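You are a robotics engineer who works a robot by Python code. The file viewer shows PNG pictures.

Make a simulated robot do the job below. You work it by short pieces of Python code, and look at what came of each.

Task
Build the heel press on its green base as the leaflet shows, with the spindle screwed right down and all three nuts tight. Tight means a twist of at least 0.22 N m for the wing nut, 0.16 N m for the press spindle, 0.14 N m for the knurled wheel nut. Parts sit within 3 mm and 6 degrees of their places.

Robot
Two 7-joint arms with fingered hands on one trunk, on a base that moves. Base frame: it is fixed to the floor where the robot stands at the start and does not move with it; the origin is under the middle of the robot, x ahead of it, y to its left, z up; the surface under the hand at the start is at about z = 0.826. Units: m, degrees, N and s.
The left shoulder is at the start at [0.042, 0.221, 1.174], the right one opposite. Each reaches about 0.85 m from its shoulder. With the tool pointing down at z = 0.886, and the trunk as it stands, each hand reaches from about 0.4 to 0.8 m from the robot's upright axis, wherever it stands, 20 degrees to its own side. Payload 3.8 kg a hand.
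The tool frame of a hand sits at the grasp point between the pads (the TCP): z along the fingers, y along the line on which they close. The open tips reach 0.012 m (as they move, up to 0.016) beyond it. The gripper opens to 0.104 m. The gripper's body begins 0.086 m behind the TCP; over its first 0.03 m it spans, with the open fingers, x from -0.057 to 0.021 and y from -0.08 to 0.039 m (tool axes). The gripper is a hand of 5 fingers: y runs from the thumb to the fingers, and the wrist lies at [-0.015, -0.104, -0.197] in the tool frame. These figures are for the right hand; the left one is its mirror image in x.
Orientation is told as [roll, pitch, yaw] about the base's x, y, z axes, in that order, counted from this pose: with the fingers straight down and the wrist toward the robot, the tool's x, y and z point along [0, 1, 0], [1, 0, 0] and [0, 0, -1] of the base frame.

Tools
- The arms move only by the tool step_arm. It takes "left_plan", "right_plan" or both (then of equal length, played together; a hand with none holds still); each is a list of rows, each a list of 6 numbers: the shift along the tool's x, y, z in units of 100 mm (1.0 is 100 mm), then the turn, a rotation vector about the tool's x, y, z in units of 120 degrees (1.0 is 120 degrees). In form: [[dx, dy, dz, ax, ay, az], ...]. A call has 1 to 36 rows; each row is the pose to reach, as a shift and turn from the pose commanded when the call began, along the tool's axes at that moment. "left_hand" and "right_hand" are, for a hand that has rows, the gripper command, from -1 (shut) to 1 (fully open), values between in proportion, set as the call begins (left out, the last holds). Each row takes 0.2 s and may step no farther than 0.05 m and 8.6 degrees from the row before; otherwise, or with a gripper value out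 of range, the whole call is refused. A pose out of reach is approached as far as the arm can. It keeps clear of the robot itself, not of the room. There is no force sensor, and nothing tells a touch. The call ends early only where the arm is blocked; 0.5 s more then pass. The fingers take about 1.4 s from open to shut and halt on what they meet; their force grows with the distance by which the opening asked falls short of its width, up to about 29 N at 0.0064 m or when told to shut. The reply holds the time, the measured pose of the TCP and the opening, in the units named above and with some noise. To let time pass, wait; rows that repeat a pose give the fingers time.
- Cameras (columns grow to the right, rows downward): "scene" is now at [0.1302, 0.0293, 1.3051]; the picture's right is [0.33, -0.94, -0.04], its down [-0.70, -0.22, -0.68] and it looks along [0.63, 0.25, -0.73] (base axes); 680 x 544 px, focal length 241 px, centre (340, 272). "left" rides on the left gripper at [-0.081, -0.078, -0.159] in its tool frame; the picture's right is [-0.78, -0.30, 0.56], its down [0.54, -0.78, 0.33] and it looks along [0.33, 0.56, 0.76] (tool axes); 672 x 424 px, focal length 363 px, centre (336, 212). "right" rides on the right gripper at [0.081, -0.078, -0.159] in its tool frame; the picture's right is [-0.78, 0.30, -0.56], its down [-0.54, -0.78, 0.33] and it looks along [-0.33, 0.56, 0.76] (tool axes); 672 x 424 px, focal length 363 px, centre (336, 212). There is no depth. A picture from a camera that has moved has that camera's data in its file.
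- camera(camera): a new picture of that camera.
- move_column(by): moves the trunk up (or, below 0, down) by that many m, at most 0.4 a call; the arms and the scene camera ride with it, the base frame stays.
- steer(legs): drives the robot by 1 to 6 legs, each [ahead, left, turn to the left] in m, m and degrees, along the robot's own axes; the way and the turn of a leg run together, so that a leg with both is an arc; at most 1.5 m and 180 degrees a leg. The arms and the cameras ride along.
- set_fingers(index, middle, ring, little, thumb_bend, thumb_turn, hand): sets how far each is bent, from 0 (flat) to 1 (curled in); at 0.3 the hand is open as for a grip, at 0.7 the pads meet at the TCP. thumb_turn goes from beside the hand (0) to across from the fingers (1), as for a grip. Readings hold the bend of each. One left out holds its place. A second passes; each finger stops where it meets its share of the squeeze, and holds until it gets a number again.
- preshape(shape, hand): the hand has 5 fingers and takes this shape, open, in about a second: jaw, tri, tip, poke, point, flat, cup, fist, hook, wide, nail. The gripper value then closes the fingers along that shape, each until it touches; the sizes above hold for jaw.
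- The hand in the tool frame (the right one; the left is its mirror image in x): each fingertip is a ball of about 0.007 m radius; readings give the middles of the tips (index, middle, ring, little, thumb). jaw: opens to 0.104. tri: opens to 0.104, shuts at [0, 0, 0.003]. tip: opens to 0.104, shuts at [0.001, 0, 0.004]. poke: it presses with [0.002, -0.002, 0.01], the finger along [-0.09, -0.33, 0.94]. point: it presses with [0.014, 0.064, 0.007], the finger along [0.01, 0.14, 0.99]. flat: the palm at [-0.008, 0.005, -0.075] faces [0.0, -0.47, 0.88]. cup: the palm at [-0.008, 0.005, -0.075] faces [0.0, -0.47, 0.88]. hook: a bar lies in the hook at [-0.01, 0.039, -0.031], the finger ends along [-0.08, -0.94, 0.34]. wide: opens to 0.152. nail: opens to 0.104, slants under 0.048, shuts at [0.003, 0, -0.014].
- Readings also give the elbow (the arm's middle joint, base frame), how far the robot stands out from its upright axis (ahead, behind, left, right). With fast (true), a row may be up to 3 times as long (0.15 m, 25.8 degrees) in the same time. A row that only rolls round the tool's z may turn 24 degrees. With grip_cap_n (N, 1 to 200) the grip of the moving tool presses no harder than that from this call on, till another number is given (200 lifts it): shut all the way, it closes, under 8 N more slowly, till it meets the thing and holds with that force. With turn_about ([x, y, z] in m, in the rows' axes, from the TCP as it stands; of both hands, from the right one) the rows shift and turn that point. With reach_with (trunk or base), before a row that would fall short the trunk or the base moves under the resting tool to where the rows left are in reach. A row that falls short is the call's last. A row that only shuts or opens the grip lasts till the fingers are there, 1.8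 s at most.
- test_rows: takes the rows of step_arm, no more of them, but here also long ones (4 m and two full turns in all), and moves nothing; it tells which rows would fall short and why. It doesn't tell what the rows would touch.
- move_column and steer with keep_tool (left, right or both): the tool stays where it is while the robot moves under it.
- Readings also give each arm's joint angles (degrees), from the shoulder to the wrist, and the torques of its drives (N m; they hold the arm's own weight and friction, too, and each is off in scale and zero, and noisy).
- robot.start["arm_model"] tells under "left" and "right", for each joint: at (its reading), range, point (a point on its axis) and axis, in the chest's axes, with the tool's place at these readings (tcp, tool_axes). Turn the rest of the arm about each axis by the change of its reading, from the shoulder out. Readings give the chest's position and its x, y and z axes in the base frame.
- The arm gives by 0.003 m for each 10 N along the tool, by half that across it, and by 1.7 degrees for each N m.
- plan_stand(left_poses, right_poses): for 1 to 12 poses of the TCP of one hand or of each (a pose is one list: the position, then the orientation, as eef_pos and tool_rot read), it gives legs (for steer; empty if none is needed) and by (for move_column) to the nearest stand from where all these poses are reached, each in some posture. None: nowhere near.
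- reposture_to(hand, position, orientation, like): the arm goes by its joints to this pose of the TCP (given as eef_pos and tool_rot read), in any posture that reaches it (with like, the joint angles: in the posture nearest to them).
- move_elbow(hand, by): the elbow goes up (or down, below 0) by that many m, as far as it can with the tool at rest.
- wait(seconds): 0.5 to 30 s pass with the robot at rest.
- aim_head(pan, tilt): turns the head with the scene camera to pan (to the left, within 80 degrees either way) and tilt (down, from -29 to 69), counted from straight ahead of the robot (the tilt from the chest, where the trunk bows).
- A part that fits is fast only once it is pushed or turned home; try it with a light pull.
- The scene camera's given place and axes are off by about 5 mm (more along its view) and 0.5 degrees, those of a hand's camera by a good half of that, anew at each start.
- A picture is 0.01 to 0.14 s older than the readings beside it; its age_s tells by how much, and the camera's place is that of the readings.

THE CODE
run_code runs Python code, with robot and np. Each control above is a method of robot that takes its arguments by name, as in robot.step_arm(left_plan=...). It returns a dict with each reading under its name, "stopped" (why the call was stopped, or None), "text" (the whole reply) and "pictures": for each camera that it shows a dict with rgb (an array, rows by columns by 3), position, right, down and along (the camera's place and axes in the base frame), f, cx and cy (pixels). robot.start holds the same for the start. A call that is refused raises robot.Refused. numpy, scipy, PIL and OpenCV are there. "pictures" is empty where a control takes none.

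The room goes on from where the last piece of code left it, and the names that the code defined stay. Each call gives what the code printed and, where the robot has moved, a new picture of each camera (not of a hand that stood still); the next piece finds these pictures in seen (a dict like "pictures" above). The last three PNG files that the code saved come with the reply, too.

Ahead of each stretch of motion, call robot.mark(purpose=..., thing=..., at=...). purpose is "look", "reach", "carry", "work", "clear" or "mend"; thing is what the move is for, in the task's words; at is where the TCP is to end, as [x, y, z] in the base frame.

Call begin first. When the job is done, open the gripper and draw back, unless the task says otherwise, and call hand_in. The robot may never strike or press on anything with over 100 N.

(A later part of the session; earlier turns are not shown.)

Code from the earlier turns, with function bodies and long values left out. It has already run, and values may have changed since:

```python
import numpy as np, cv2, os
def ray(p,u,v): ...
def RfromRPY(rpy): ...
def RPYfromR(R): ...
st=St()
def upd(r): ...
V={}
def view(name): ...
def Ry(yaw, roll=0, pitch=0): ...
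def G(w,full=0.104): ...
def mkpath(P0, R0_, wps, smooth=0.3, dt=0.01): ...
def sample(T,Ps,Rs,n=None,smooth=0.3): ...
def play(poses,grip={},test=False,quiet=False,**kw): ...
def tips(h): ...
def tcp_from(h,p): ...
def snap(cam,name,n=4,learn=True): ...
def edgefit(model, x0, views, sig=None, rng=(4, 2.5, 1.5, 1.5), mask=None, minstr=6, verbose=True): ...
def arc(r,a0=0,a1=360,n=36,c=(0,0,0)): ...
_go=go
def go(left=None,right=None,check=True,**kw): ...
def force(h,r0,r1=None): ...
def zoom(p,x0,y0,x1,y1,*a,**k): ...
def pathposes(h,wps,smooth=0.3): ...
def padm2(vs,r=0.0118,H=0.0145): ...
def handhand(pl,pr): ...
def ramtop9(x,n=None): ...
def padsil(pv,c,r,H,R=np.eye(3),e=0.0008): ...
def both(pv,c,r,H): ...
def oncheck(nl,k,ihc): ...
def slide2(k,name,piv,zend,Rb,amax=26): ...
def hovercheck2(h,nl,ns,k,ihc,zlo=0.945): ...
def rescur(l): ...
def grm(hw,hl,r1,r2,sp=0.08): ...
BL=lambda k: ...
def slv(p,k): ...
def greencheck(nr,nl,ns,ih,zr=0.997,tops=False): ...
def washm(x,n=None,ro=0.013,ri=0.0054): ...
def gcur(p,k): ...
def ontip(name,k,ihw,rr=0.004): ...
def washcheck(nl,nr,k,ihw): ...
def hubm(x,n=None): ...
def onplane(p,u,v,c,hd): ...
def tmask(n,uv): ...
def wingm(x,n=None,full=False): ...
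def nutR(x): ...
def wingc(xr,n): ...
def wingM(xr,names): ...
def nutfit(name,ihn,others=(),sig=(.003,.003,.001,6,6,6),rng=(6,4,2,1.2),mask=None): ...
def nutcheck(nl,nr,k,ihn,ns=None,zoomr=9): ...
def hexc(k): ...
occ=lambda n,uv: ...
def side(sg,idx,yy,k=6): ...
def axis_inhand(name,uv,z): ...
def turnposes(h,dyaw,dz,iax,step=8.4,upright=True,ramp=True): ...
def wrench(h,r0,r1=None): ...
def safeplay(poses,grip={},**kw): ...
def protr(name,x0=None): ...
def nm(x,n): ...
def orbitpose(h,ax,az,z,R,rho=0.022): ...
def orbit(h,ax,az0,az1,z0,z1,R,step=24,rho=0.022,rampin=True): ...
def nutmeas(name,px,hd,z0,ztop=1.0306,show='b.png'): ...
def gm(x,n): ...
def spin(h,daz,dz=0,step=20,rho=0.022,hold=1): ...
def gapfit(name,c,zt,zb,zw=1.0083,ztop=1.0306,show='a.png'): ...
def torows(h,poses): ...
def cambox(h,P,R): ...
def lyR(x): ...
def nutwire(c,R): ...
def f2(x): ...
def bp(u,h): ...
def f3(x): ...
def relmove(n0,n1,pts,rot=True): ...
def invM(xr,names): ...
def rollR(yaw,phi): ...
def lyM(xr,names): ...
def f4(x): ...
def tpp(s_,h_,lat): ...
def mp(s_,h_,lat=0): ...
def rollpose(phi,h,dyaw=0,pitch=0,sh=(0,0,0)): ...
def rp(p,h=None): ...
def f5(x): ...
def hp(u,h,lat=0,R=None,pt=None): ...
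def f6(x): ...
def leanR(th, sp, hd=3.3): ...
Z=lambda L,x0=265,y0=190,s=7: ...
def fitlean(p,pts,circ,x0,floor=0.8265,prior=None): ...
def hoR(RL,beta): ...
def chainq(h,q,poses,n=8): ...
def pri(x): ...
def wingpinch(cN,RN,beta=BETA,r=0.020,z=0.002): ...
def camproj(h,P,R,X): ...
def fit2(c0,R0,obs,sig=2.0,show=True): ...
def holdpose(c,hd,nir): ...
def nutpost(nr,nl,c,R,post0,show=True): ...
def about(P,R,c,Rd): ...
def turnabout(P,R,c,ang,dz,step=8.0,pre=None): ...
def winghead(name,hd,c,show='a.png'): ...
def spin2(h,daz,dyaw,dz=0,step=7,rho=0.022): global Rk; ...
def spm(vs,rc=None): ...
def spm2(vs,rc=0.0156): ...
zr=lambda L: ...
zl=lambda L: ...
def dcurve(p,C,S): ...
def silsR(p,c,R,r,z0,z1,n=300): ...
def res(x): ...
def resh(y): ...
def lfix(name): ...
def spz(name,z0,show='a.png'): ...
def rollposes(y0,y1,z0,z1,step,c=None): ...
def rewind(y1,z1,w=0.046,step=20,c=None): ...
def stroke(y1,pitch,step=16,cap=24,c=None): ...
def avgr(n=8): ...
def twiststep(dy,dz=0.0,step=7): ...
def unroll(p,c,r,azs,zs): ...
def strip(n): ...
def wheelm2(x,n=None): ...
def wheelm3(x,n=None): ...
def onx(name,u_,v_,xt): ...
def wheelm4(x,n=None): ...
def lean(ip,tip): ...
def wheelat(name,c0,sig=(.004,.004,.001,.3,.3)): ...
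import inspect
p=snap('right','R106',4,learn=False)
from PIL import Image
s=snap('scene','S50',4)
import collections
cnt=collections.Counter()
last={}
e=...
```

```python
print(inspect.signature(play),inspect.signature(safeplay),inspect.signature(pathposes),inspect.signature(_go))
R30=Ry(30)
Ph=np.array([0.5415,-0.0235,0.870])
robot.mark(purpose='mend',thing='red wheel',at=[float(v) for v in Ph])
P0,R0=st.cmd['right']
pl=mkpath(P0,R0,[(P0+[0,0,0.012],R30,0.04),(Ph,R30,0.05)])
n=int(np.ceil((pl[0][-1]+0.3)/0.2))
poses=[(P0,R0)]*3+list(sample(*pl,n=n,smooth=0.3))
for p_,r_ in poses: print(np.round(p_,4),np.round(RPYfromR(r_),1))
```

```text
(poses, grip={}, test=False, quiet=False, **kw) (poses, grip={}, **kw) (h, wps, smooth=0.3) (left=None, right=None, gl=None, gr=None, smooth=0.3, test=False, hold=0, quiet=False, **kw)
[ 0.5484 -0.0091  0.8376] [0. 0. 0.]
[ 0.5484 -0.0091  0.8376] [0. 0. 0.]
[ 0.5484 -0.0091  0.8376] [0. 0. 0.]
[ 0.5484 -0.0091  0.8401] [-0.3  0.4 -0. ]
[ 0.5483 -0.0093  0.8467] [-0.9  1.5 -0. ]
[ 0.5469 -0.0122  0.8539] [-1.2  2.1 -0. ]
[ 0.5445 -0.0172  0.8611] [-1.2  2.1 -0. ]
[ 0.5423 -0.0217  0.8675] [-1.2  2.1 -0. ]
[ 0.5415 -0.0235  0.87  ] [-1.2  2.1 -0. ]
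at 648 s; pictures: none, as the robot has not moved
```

```python
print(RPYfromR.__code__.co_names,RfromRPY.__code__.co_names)
Rs=R0.copy();Ps=P0.copy()
R0=np.array([[0,1,0],[1,0,0],[0,0,-1.]])
print(RPYfromR(Rs),RPYfromR(Ry(30)),np.abs(Ry(30)-R30).max())
import types
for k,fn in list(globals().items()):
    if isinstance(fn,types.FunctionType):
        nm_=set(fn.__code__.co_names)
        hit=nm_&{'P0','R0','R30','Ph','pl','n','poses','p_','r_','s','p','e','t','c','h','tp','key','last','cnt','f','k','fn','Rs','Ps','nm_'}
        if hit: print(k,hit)
```

```text
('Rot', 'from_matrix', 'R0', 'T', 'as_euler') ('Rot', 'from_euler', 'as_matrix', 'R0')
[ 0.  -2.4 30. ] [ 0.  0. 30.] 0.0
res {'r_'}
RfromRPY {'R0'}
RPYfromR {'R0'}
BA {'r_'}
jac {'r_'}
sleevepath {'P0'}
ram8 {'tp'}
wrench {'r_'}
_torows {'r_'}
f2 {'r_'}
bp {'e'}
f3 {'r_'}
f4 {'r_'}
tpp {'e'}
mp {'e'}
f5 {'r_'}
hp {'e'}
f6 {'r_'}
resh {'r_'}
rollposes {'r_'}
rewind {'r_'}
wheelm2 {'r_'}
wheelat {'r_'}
at 648 s; pictures: none, as the robot has not moved
```

```python
r=safeplay({'right':poses},{'right':1.0})
tips('right')
snap('right','R107',4)
xw=wheelat('R107',(0.540,-0.021,0.8415))
print(xw)
```

```text
t=651.4 stopped=None
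 right pos [ 0.5423 -0.0253  0.87  ] rot [-0.2, 0.1, 29.9] w 0.1514 err(mm) [ 0.8 -1.8  0. ] (deg) [-0.2 -0.  -0.1]
   q [74.2, 48.5, -112.2, 111.8, 22.4, -49.2, 80.8] tq [18.36, 0.57, 9.87, 2.75, -0.5, 0.23, 0.17] elbow [0.4153, -0.3709, 1.2295]
 TEXT: ["right joints allow a turn about the tool's z of: [130.0, -40.0]"]
right wide w 0.1514 bend [0.14, 0.16, 0.12, 0.0, 0.0, 1.0] tips [[0.0065, 0.0822, -0.014], [-0.0113, 0.0831, -0.0134], [-0.028, 0.0843, -0.0168], [-0.0466, 0.0782, -0.0378], [0.0005, -0.0823, -0.0157]]
fit [ 0.5415 -0.0216  0.8429  0.1984 -0.2169] n {'R107': 143} med 0.13
wheel in tool [0.003  0.001  0.0278]
[ 0.54147217 -0.02157345  0.84294461  0.19836319 -0.21687141]
at 651 s; pictures: scene, right, b.png
```

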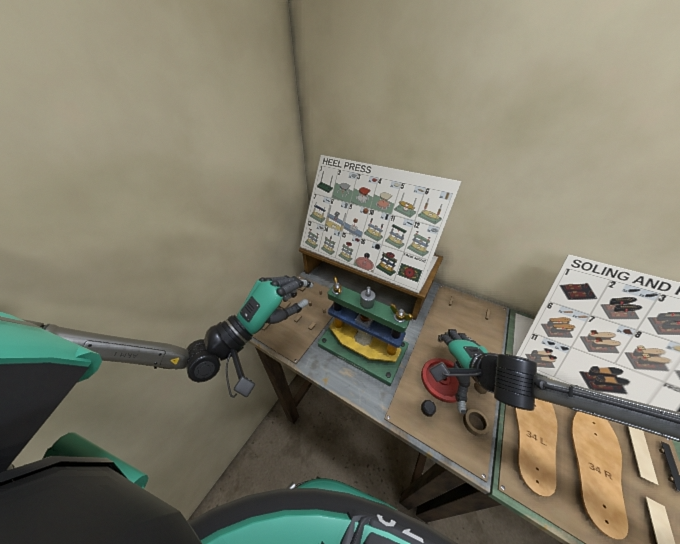

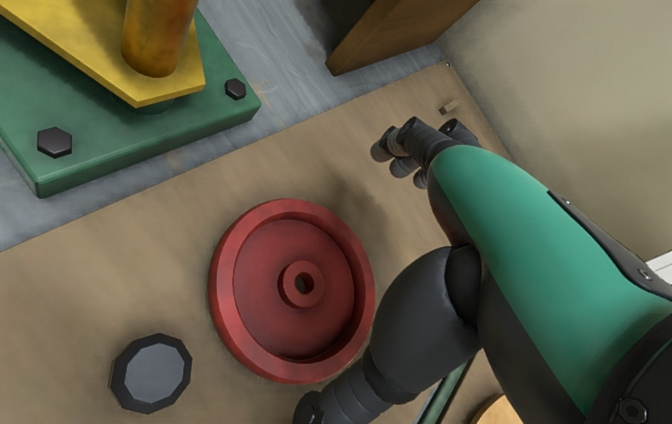

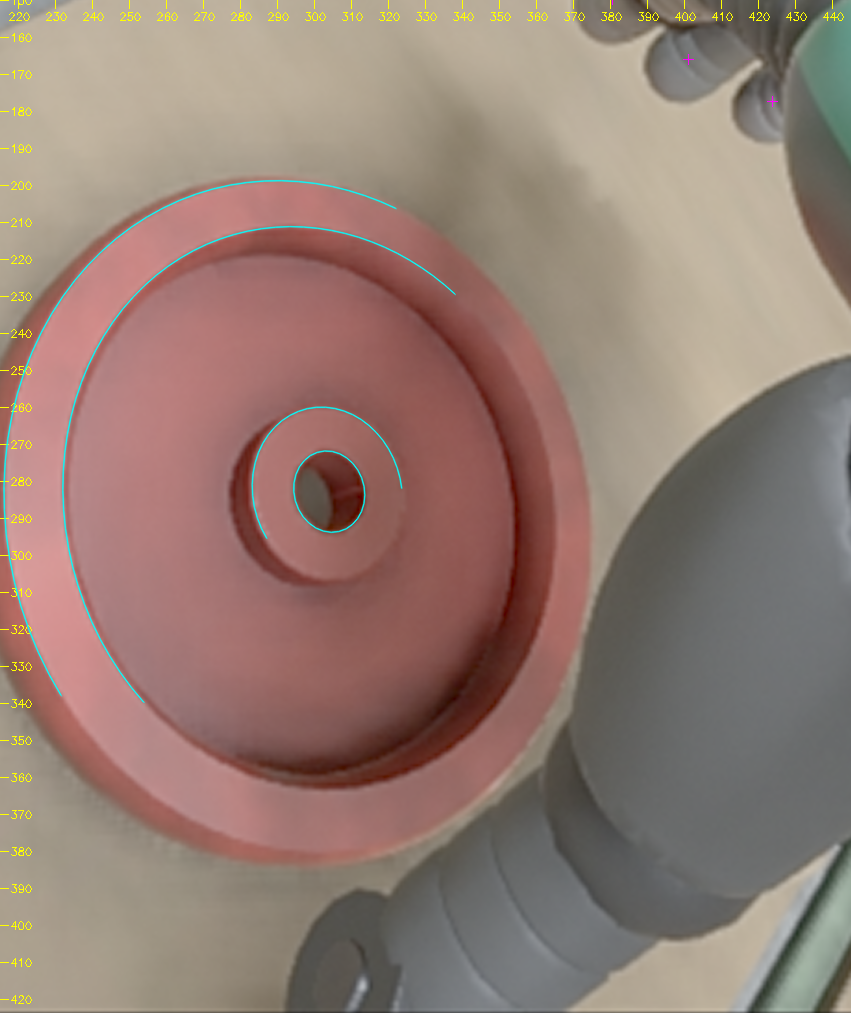

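```python
r=robot.preshape(shape='nail',hand='right');upd(r)
tips('right')
P1=st.cmd['right'][0]+np.array([0,0,-0.030])+R30@np.array([0.0003,0.0012,0])
pl=mkpath(*st.cmd['right'],[(P1,R30,0.03)])
n=int(np.ceil((pl[0][-1]+0.3)/0.2))
poses=[st.cmd['right']]*2+list(sample(*pl,n=n,smooth=0.3))
r=safeplay({'right':poses},{'right':G(0.038)})
tips('right')
snap('right','R108',4)
xw=wheelat('R108',(0.5415,-0.0216,0.843))
```

```text
right nail w 0.0969 bend [0.31, 0.91, 0.92, 0.92, 0.34, 0.97] tips [[0.0004, 0.0569, 0.0029], [-0.0096, -0.0028, -0.0437], [-0.0244, -0.0072, -0.0499], [-0.0373, -0.0097, -0.056], [0.0021, -0.06, 0.0012]]
t=655.7 stopped=None
 right pos [ 0.5431 -0.0238  0.8389] rot [-0.2, 0.2, 29.9] w 0.0372 err(mm) [ 0.7 -1.2 -1.1] (deg) [-0.3  0.1 -0.1]
   q [71.6, 46.0, -113.5, 107.3, 19.0, -46.8, 83.5] tq [17.78, 0.83, 9.67, 2.91, -0.54, 0.4, 0.23] elbow [0.418, -0.3633, 1.2122]
 TEXT: ["right joints allow a turn about the tool's z of: [140.0, -40.0]"]
right nail w 0.0372 bend [0.66, 0.93, 0.95, 0.96, 0.45, 1.0] tips [[0.0008, 0.0262, -0.0144], [-0.0087, -0.0038, -0.0468], [-0.025, -0.0076, -0.0557], [-0.0365, -0.0085, -0.0621], [0.0005, -0.0263, -0.0155]]
fit [ 0.5412 -0.0216  0.8423 -0.139  -0.0739] n {'R108': 149} med 0.13
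wheel in tool [ 0.0027 -0.0002 -0.002 ]
at 656 s; pictures: scene, right, b.png
```

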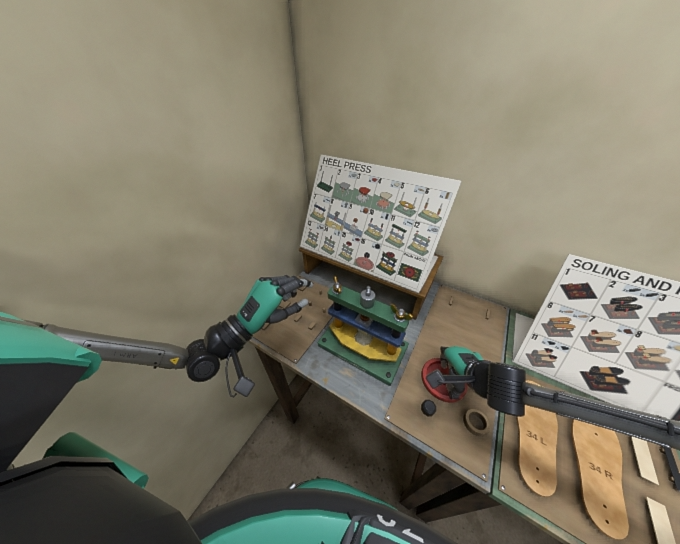

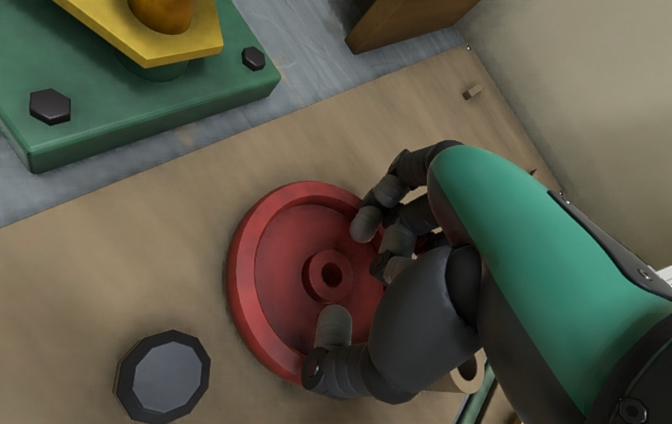

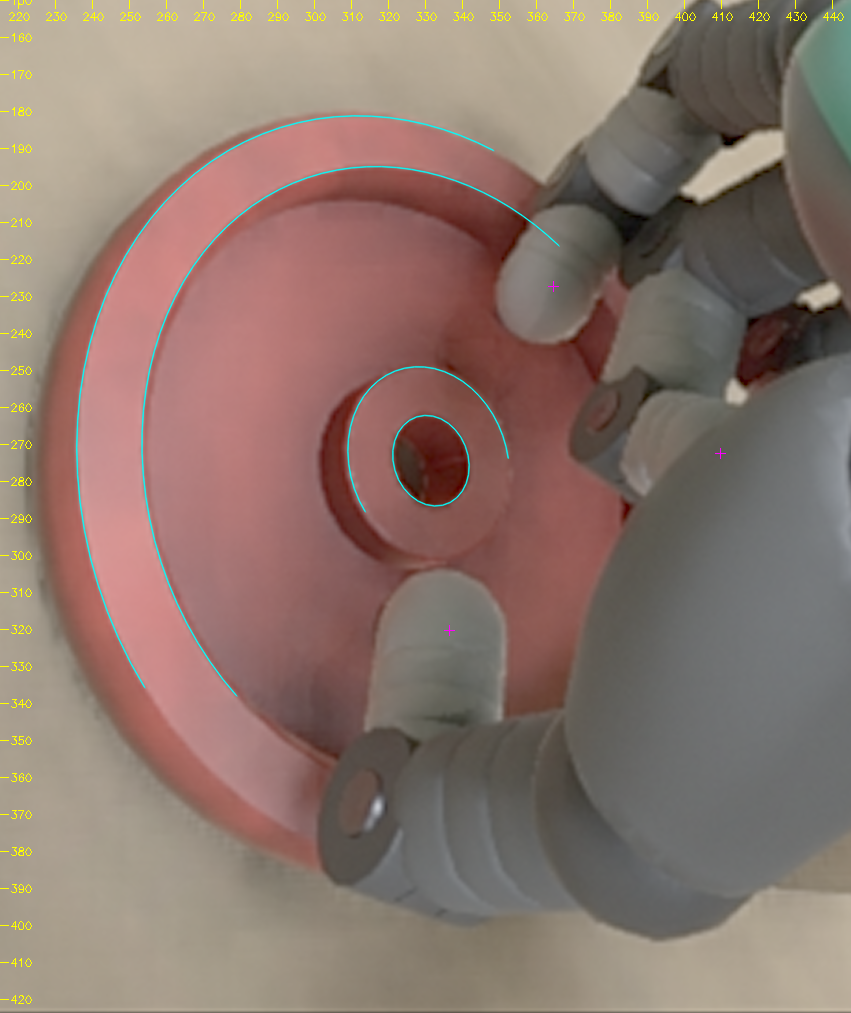

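```python
r_free=st.r
P2=st.cmd['right'][0]+np.array([0,0,-0.0158])+R30@np.array([0.0008,-0.0002,0])
go(right=[(P2,R30,0.02)])
tips('right');print(force('right',r_free))
snap('right','R109',4,learn=False)
xw=wheelat('R109',(0.5415,-0.0216,0.843))
```

```text
t=657.4 stopped=None
 right pos [ 0.5418 -0.0208  0.8283] rot [-0.3, 0.6, 30.0] w 0.0377 err(mm) [-0.   1.2  4.1] (deg) [-0.6  0.4  0. ]
   q [70.2, 44.8, -113.2, 105.2, 18.5, -46.0, 83.6] tq [12.53, 0.46, 4.06, 1.67, 0.36, 0.35, 0.18] elbow [0.417, -0.3582, 1.2073]
 TEXT: ["right joints allow a turn about the tool's z of: [140.0, -50.0]"]
right nail w 0.0377 bend [0.66, 0.93, 0.95, 0.96, 0.45, 1.0] tips [[0.0008, 0.0262, -0.0144], [-0.0087, -0.0038, -0.0468], [-0.025, -0.0076, -0.0557], [-0.0365, -0.0085, -0.0621], [0.0005, -0.0274, -0.0151]]
[-0.1 -1.6 14.6]
fit [ 0.541  -0.0222  0.8424 -0.1962 -0.2161] n {'R109': 149} med 0.13
wheel in tool [ 0.0014 -0.001  -0.0124]
at 657 s; pictures: scene, right, b.png
```

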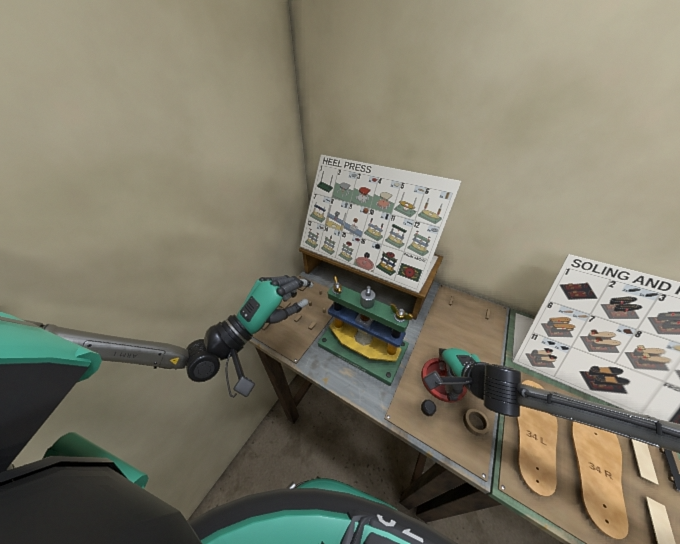

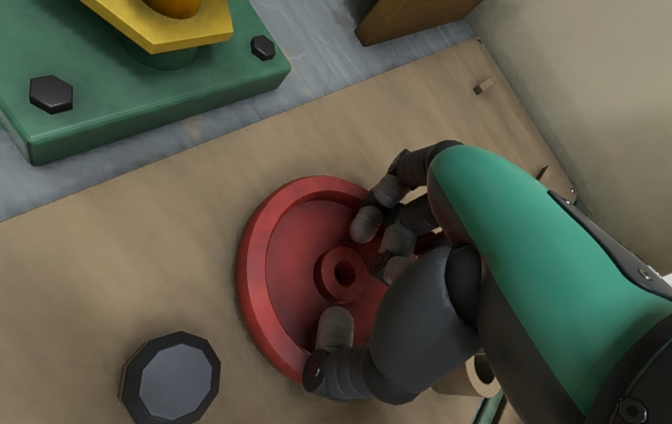

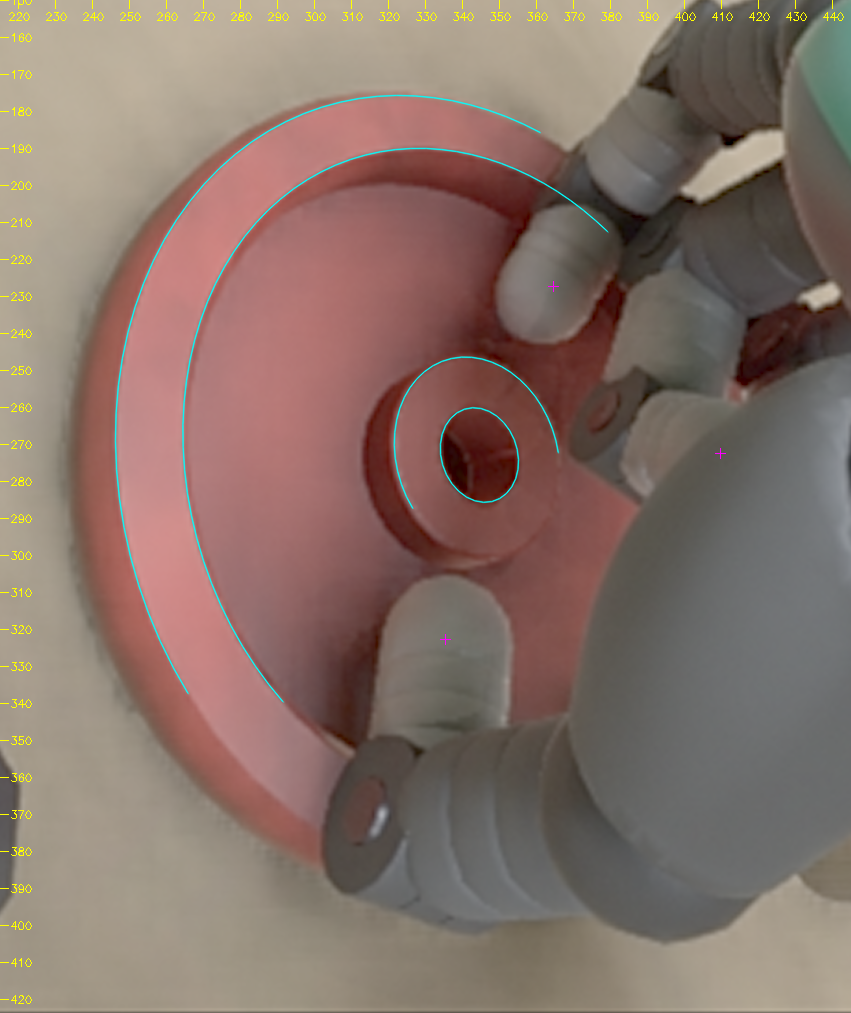

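```python
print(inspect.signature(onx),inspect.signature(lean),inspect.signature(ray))
p=view('R109');Pv,Rv=tcp_from('right',V['R109']['raw'])
def ontoolx(name,u,v,x):
    p=view(name);Pv,Rv=tcp_from('right',V[name]['raw'])
    d=np.array(p['right'])*(u-p['cx'])/p['f']+np.array(p['down'])*(v-p['cy'])/p['f']+np.array(p['along'])
    o=Rv.T@(np.array(p['position'])-Pv);d=Rv.T@d
    return o+d*(x-o[0])/d[0]
for x in (0.008,0.010,0.012):
    print(x,np.round(ontoolx('R109',313,368,x)*1000,1),np.round(ontoolx('R108',312,366,x)*1000,1))
zoom(p,290,290,400,424,8,'a.png',gamma=0.5)
zoom(p,330,140,440,260,8,'b.png',gamma=0.45)
```

```text
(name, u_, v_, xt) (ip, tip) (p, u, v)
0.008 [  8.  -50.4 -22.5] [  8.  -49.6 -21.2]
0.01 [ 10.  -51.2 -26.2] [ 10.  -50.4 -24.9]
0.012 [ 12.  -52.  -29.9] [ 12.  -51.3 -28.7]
at 657 s; pictures: a.png, b.png
```

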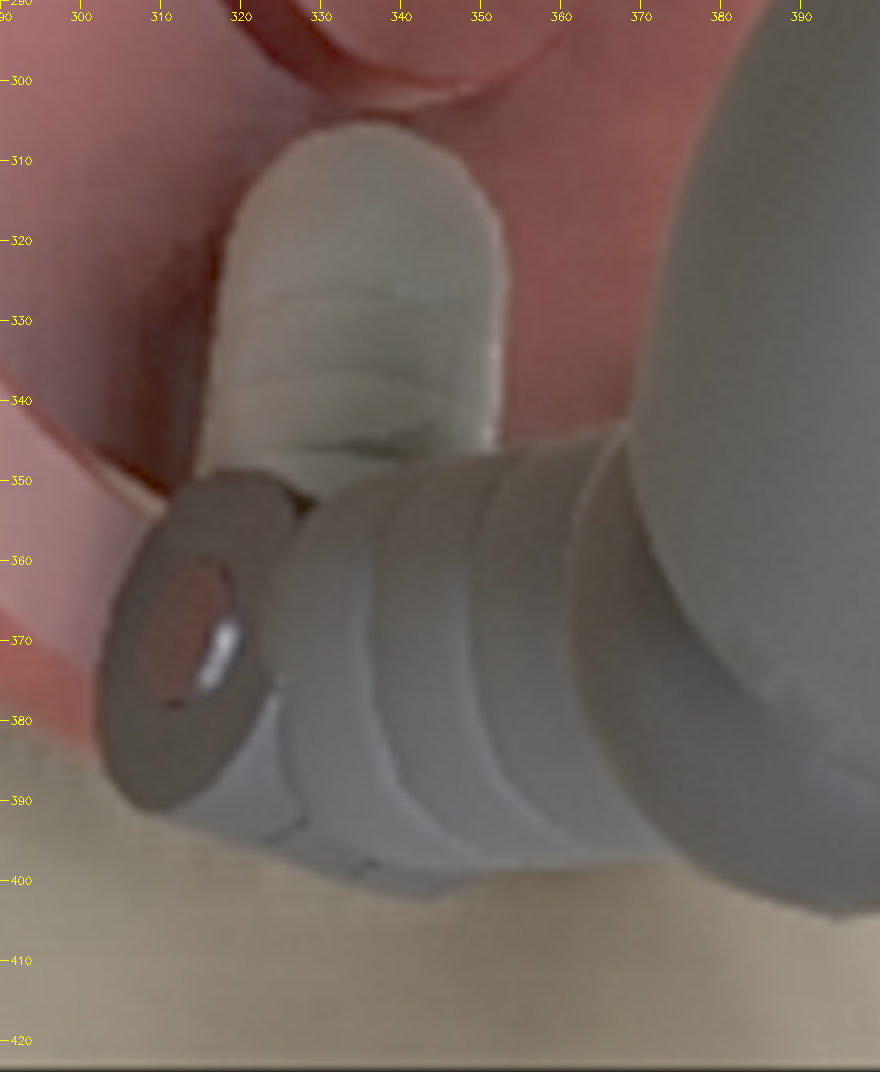

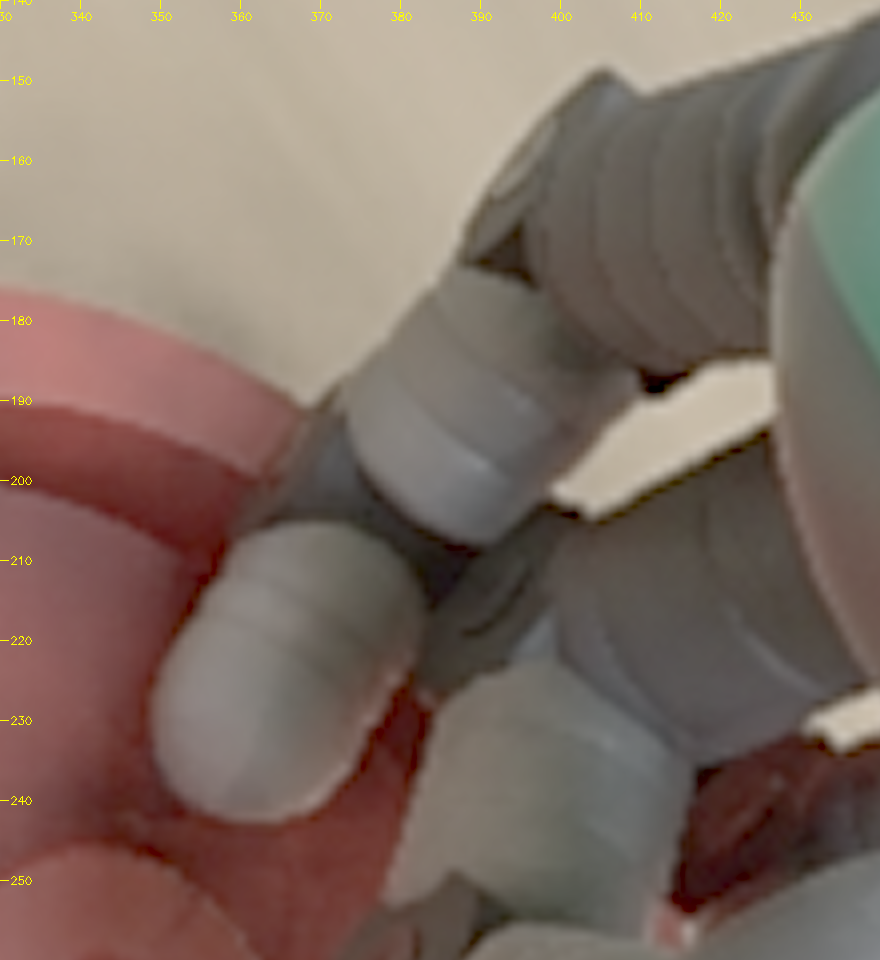

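```python
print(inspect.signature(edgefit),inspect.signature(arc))
p=view('R107')
zoom(p,265,245,340,320,12,'a.png',gamma=0.6)
zoom(view('R109'),300,230,380,315,11,'b.png',gamma=0.5)
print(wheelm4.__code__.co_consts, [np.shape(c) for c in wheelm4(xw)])
```

```text
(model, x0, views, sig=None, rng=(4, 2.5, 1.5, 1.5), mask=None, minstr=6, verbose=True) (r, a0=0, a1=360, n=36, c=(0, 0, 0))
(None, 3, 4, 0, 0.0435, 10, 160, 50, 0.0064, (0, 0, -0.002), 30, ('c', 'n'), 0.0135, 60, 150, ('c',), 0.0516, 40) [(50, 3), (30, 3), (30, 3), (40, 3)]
at 657 s; pictures: a.png, b.png
```

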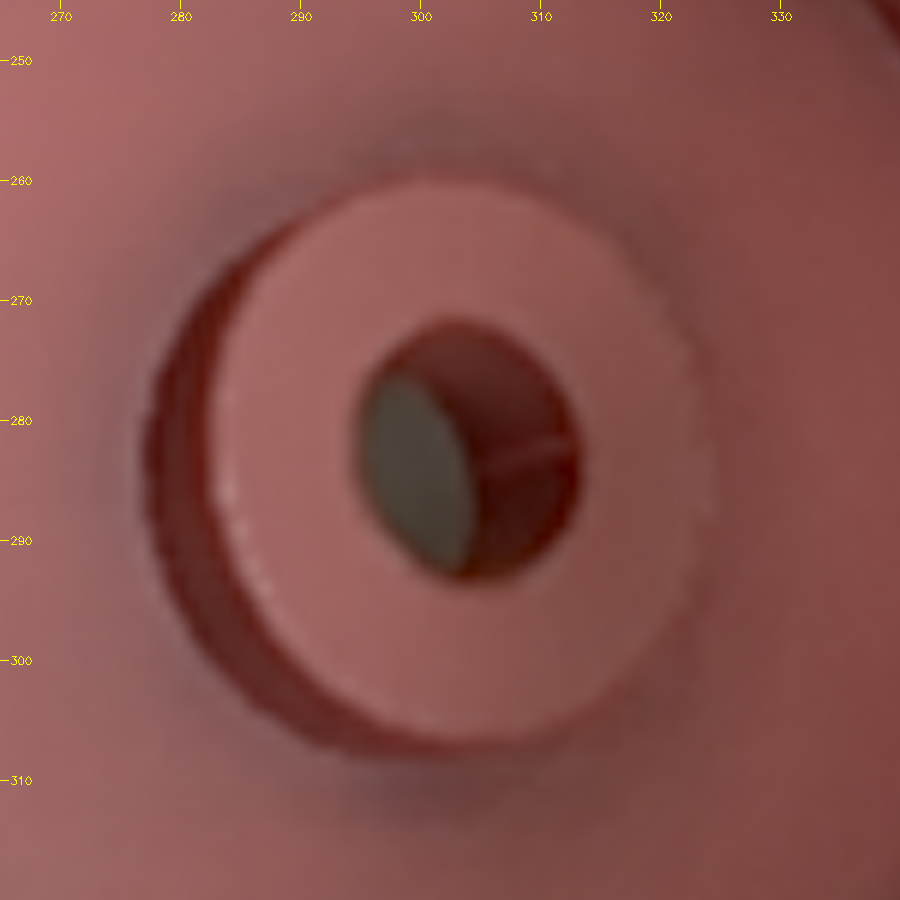

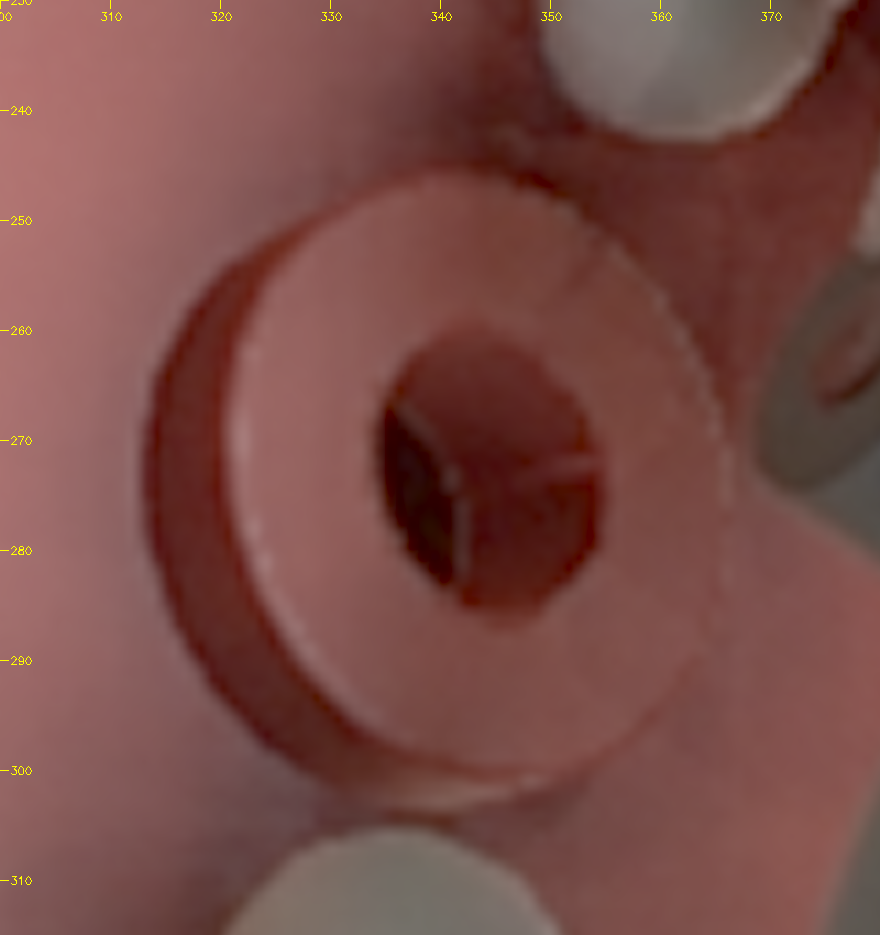

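```python
def circ(c,r,z,a0,a1,n=40):
    a=np.radians(np.linspace(a0,a1,n));return np.c_[c[0]+r*np.cos(a),c[1]+r*np.sin(a),np.full(n,z)]
for nme in ['R107','R108','R109']:
    p=view(nme)
    x=edgefit(wheelm4,np.r_[0.5413,-0.0218,0.8425,0,0],{nme:p},sig=[.004,.004,.001,.05,.05],rng=(7,4,2.5,1.5),verbose=False)
    az=np.degrees(np.arctan2(*(np.array(p['position'])-x[:3])[[1,0]]))
    def mm(y): return [circ(x,y[0],x[2]-0.002,az-70,az+70)]
    y=edgefit(mm,np.r_[0.0135],{nme:p},sig=[.002],rng=(2.5,1.5,1.5),verbose=False)
    def m2(h): return [circ(x,y[0],x[2]-0.002-h[0],az-45,az+45)]
    h=edgefit(m2,np.r_[0.008],{nme:p},sig=[.004],rng=(3,2,1.5),verbose=False)
    def m3(h): return [circ(x,0.0064,x[2]-0.002-h[0],az+180-35,az+180+35)]
    h3=edgefit(m3,np.r_[0.013],{nme:p},sig=[.004],rng=(3,2,1.5),verbose=False)
    def m4(q): return [circ(x,q[0],x[2]-q[1],az+180-(100 if nme=='R107' else 100),az+180+(110 if nme=='R107' else 110),80)] if nme=='R107' else [circ(x,0.0416,x[2]-q[1],az-120,az-60)]
    q=edgefit(m4,np.r_[0.0416,0.0095],{nme:p},sig=[.004,.004],rng=(3,2,1.5),verbose=False)
    print(nme,np.round(x,4),'hub r',y,'proud',h,'hole depth',h3,'web',q)
```

```text
Traceback (most recent call last):
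  File "code332", line 9, in <module>
    y=edgefit(mm,np.r_[0.0135],{nme:p},sig=[.002],rng=(2.5,1.5,1.5),verbose=False)
  File "code13", line 18, in edgefit
    cs=[proj(p,c) for c in model(x,n)];uv=np.concatenate(cs)
                           ~~~~~^^^^^
TypeError: mm() takes 1 positional argument but 2 were given
at 657 s; pictures: none, as the robot has not moved
```

```python
for nme in ['R107','R108','R109']:
    p=view(nme)
    x=edgefit(wheelm4,np.r_[0.5413,-0.0218,0.8425,0,0],{nme:p},sig=[.004,.004,.001,.05,.05],rng=(7,4,2.5,1.5),verbose=False)
    az=np.degrees(np.arctan2(*(np.array(p['position'])-x[:3])[[1,0]]))
    def mm(y,n=None): return [circ(x,y[0],x[2]-0.002,az-70,az+70)]
    y=edgefit(mm,np.r_[0.0135],{nme:p},sig=[.002],rng=(2.5,1.5,1.5),verbose=False)
    def m2(h,n=None): return [circ(x,y[0],x[2]-0.002-h[0],az-45,az+45)]
    h=edgefit(m2,np.r_[0.008],{nme:p},sig=[.004],rng=(3,2,1.5),verbose=False)
    def m3(h,n=None): return [circ(x,0.0064,x[2]-0.002-h[0],az+180-35,az+180+35)]
    h3=edgefit(m3,np.r_[0.013],{nme:p},sig=[.004],rng=(3,2,1.5),verbose=False)
    def m4(q,n=None): return [circ(x,q[0],x[2]-q[1],az+180-100,az+180+110,80)] if nme=='R107' else [circ(x,0.0416,x[2]-q[1],az-120,az-60)]
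    q=edgefit(m4,np.r_[0.0416,0.0095],{nme:p},sig=[.004,.004],rng=(3,2,1.5),verbose=False)
    print(nme,np.round(x,4),'hub r',y,'proud',h,'hole depth',h3,'web',q)
    if nme=='R107': zoom(p,200,190,385,390,5,'a.png',gamma=0.6,marks=m4(q)+m2(h)+mm(y)+m3(h3))
```

```text
R107 [ 0.5414 -0.0216  0.8431  0.0091 -0.0099] hub r [0.0137466] proud [0.00767178] hole depth [0.01123499] web [0.04155647 0.00967817]
R108 [ 0.5412 -0.0216  0.8424 -0.0098 -0.0058] hub r [0.0137826] proud [0.00773341] hole depth [0.01205101] web [0.0416     0.00973429]
R109 [ 0.5409 -0.0222  0.8424 -0.0155 -0.0155] hub r [0.0138136] proud [0.00777034] hole depth [0.01217676] web [0.0416     0.00991892]
at 657 s; pictures: a.png
```

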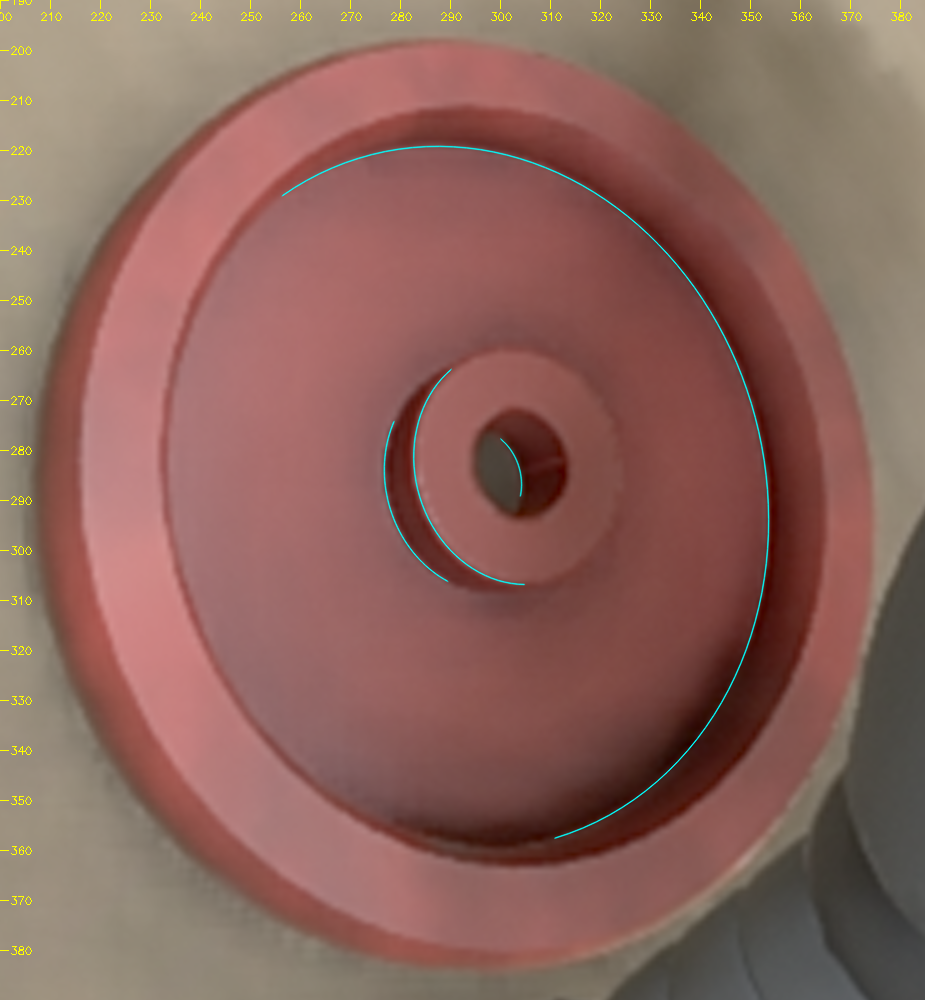

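```python
Pc_,Rc_=st.cmd['right']
ct=np.array([0,-0.047,-0.0125]);Rn_=Ry(30,0,3)
Pn_=Pc_+Rc_@ct-Rn_@ct+np.array([0,0,0.0022])+R30@np.array([0,-0.0005,0])
print(Pn_-Pc_)
go(right=[(Pn_,Rn_,0.01,8)],gr=-1,grip_cap_n=14,hold=3)
tips('right');print(force('right',r_free))
snap('right','R110',4,learn=False)
xw=wheelat('R110',(0.541,-0.022,0.8425),sig=(.004,.004,.001,1,1))
```

```text
[-0.00105535 -0.00060931 -0.00024266]
t=659.3 stopped=None
 right pos [ 0.5408 -0.0227  0.8257] rot [-0.1, 2.8, 30.1] w 0.0227 err(mm) [ 0.  -0.   1.7] (deg) [ 0.  -0.2  0.1]
   q [71.3, 44.0, -113.7, 104.1, 23.0, -45.6, 81.0] tq [14.67, 1.27, 6.52, 2.28, 0.34, 0.02, 0.1] elbow [0.4195, -0.3547, 1.2093]
 TEXT: ["right joints allow a turn about the tool's z of: [140.0, -40.0]"]
right nail w 0.0227 bend [0.72, 0.95, 0.97, 0.98, 0.5, 1.0] tips [[0.0025, 0.0183, -0.0135], [-0.0091, -0.0042, -0.0504], [-0.0248, -0.007, -0.0581], [-0.0362, -0.0077, -0.0648], [0.0014, -0.0179, -0.0153]]
[2.3 2.3 5.5]
fit [ 0.5409 -0.0224  0.8418 -0.0778 -0.1294] n {'R110': 138} med 0.13
wheel in tool [ 0.0013 -0.0008 -0.0149]
at 659 s; pictures: scene, right, b.png
```

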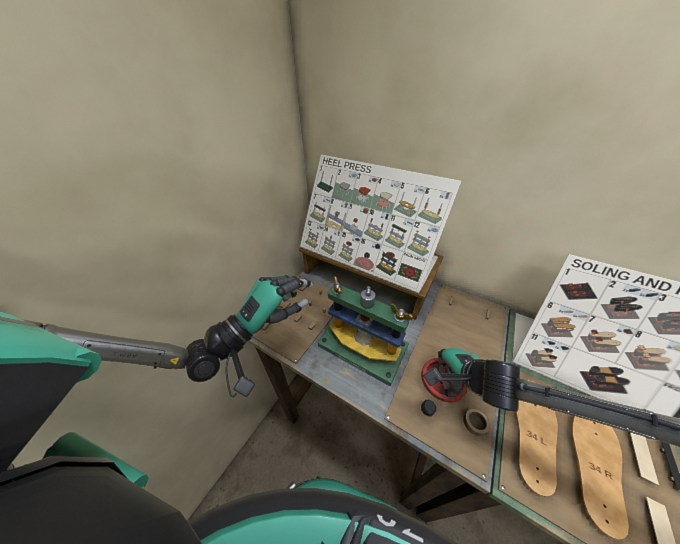

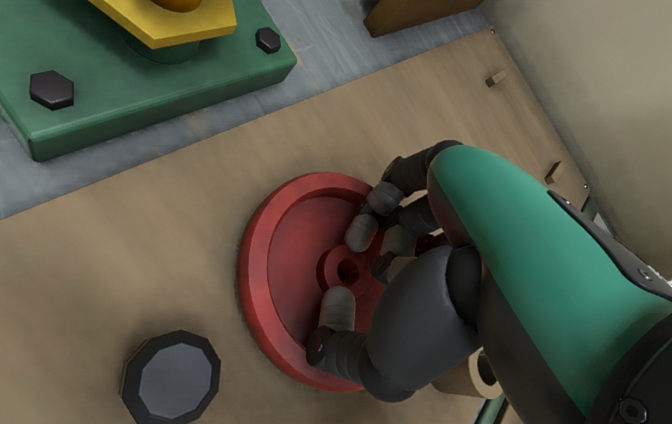

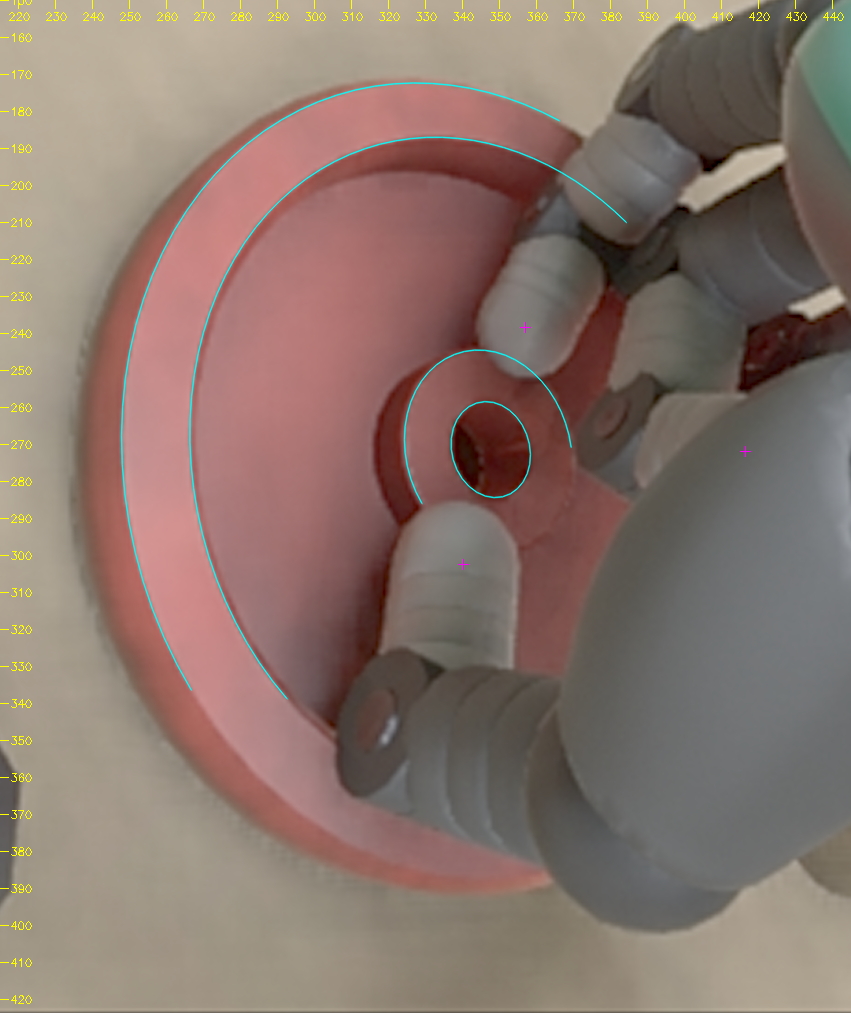

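```python
last=None
for t,c,e in st.log:
    h='right'
    if e.get(h+'_shape') in('tri','tip') and 0.018<e[h+'_width']<0.048:
        tp_=np.round(np.array(e[h+'_fingertips'])*1000,1)
        key=(round(e[h+'_width']/0.002),)
        if key!=last:
            print(e['t'],e[h+'_shape'],'w',e[h+'_width'],'z',e[h+'_eef_pos'][2],'i',tp_[0],'m',tp_[1],'th',tp_[4])
        last=key
```

```text
158.4 tri w 0.0376 z 0.8379 i [ 9.3 24.5  3.3] m [-8.7 25.2  2.9] th [ -0.4 -29.2   3.3]
163.6 tri w 0.0369 z 1.0488 i [ 9.3 24.5  3.3] m [-9.3 25.2  3.8] th [  0.1 -28.    2.8]
180.4 tri w 0.0315 z 0.8792 i [ 8.1 21.6  4. ] m [-8.6 22.9  4.1] th [ -0.8 -22.7   3.2]
187.9 tri w 0.041 z 1.0698 i [10.  26.3  3.8] m [-9.  27.2  4.3] th [  0.  -28.    3.4]
196.8 tri w 0.0412 z 0.8897 i [10.  26.3  3.8] m [-9.  27.2  4.3] th [  0.  -28.    3.4]
199.6 tri w 0.0404 z 0.8398 i [10.  26.3  3.8] m [-7.9 26.7  3.7] th [  0.  -28.    3.4]
205.5 tri w 0.019 z 0.8385 i [ 8.6 14.8  3.7] m [-9.2 14.9  3. ] th [ -0.4 -17.8   2.4]
216.8 tri w 0.0184 z 1.0504 i [ 8.4 13.8  2.7] m [-8.9 15.1  3.9] th [  1.6 -18.6   2.8]
229.6 tri w 0.0363 z 0.9652 i [ 9.  24.1  4.2] m [-9.  25.1  3.8] th [ -0.1 -26.8   2.9]
265.4 tri w 0.0292 z 0.8827 i [ 9.1 22.6  4.3] m [-9.3 23.1  4.3] th [  0.2 -26.5   3.8]
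268.2 tri w 0.0283 z 1.0314 i [10.1 23.1  3.7] m [-7.5 24.4  4.2] th [  0.  -24.8   3.7]
274.4 tri w 0.0295 z 1.0435 i [ 9.3 23.3  4.2] m [-9.  24.1  2.5] th [ -0.6 -25.    2.7]
540.8 tri w 0.0223 z 0.8862 i [ 8.8 17.9  4.3] m [-10.3  17.8   3.6] th [  0.5 -20.8   3. ]
542.1 tri w 0.021 z 0.9005 i [ 9.3 16.7  4.3] m [-10.3  17.8   3.6] th [  0.5 -20.8   3. ]
563.1 tri w 0.0463 z 1.0386 i [ 7.7 29.6  3.8] m [-8.9 30.6  4.4] th [ -0.3 -32.    3.1]
568.0 tri w 0.0213 z 1.0348 i [ 8.1 16.3  3.5] m [-10.2  16.8   3.9] th [  1.  -21.    2.9]
572.4 tri w 0.0464 z 1.0362 i [ 8.3 30.5  4.5] m [-9.2 29.6  4.2] th [  0.  -30.1   2.5]
576.9 tri w 0.0215 z 1.0336 i [ 9.5 18.7  3.4] m [-8.7 17.4  3. ] th [  0.  -20.2   3.5]
581.6 tri w 0.0463 z 1.0328 i [ 8.8 30.3  4.3] m [-8.8 30.4  4.2] th [  0.7 -31.    3.6]
586.3 tri w 0.0212 z 1.0306 i [10.  16.9  3.6] m [-9.8 17.3  2.9] th [  1.1 -19.9   2.9]
590.6 tri w 0.0471 z 1.0306 i [ 9.3 30.5  3.8] m [-8.6 30.1  4.1] th [  0.1 -32.3   3.1]
595.5 tri w 0.0194 z 1.0276 i [ 8.2 16.9  4. ] m [-8.1 18.2  4.2] th [  0.7 -20.5   2.7]
599.8 tri w 0.0467 z 1.0273 i [ 9.2 31.2  3.9] m [-7.9 29.9  3.6] th [ -0.2 -30.3   3.2]
604.1 tri w 0.0215 z 1.0243 i [10.1 17.4  2.6] m [-7.9 17.8  4.3] th [  0.3 -19.8   3.3]
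608.6 tri w 0.0464 z 1.0242 i [ 9.1 29.3  4.1] m [-8.4 30.3  4.6] th [  0.1 -30.9   3.2]
611.7 tri w 0.0229 z 1.0263 i [ 9.2 18.   4.1] m [-10.5  18.7   4. ] th [ -0.1 -20.7   3.4]
612.8 tri w 0.023 z 1.0261 i [ 9.2 18.   4.1] m [-8.7 18.8  3.6] th [ -0.1 -20.7   3.4]
614.1 tri w 0.0222 z 1.0259 i [ 9.2 18.   4.1] m [-8.7 17.9  3.7] th [ -3.5 -19.8   3.3]
616.6 tri w 0.0205 z 1.0235 i [ 8.1 18.8  4.6] m [-9.8 14.8  2.6] th [ -3.4 -19.8   1.8]
620.0 tri w 0.0251 z 1.0239 i [ 7.6 17.6  4.9] m [-9.8 17.2  3.3] th [ -0.1 -21.8   2.3]
621.1 tri w 0.02 z 1.0241 i [ 8.7 17.3  3.9] m [-8.7 17.9  3.8] th [ -4.  -21.4   1.1]
622.2 tri w 0.0184 z 1.0237 i [ 8.9 15.8  3.8] m [-8.  17.   4.2] th [ -7.2 -20.    1.5]
at 659 s; pictures: none, as the robot has not moved
```

```python
Pup=np.array([0.5408,-0.0224,0.859])+R30@np.array([0,0.0008,0])
pl=mkpath(*st.cmd['right'],[(Pup,R30,0.05)])
n=int(np.ceil((pl[0][-1]+0.3)/0.2))
poses=[st.cmd['right']]*1+list(sample(*pl,n=n,smooth=0.3))
r=safeplay({'right':poses},{'right':G(0.044)},quiet=True)
r=robot.preshape(shape='tri',hand='right');upd(r)
tips('right')
P1=Pup+np.array([0,0,-0.004])
pl=mkpath(*st.cmd['right'],[(P1,R30,0.01)])
n=int(np.ceil((pl[0][-1]+0.3)/0.2))
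poses=[st.cmd['right']]*1+list(sample(*pl,n=n,smooth=0.3))
r=safeplay({'right':poses},{'right':G(0.035)},grip_cap_n=24)
tips('right')
snap('right','R111',4)
xw=wheelat('R111',(0.541,-0.022,0.8425))
```

```text
right tri w 0.0958 bend [0.32, 0.33, 0.95, 0.96, 0.31, 0.98] tips [[0.0084, 0.0583, 0.0034], [-0.0084, 0.0555, 0.0039], [-0.0244, -0.0069, -0.0541], [-0.0373, -0.0076, -0.0623], [0.0019, -0.0591, 0.003]]
t=665.4 stopped=None
 right pos [ 0.5403 -0.023   0.8549] rot [0.1, 0.1, 29.9] w 0.0337 err(mm) [-1.2 -1.  -0.1] (deg) [ 0.   0.1 -0.1]
   q [73.1, 47.2, -113.0, 109.7, 20.7, -47.9, 82.5] tq [18.04, 0.75, 9.14, 2.57, -0.53, 0.23, 0.23] elbow [0.4166, -0.3716, 1.2211]
 TEXT: ["right joints allow a turn about the tool's z of: [130.0, -40.0]"]
right tri w 0.0337 bend [0.56, 0.57, 0.95, 0.96, 0.57, 1.0] tips [[0.0084, 0.0244, 0.0038], [-0.0085, 0.0235, 0.0046], [-0.0249, -0.0067, -0.056], [-0.0373, -0.0076, -0.0623], [0.0002, -0.0246, 0.0033]]
fit [ 0.5424 -0.0214  0.8414  0.0645  0.0707] n {'R111': 136} med 0.13
wheel in tool [0.0009 0.0009 0.0139]
at 665 s; pictures: scene, right, b.png
```

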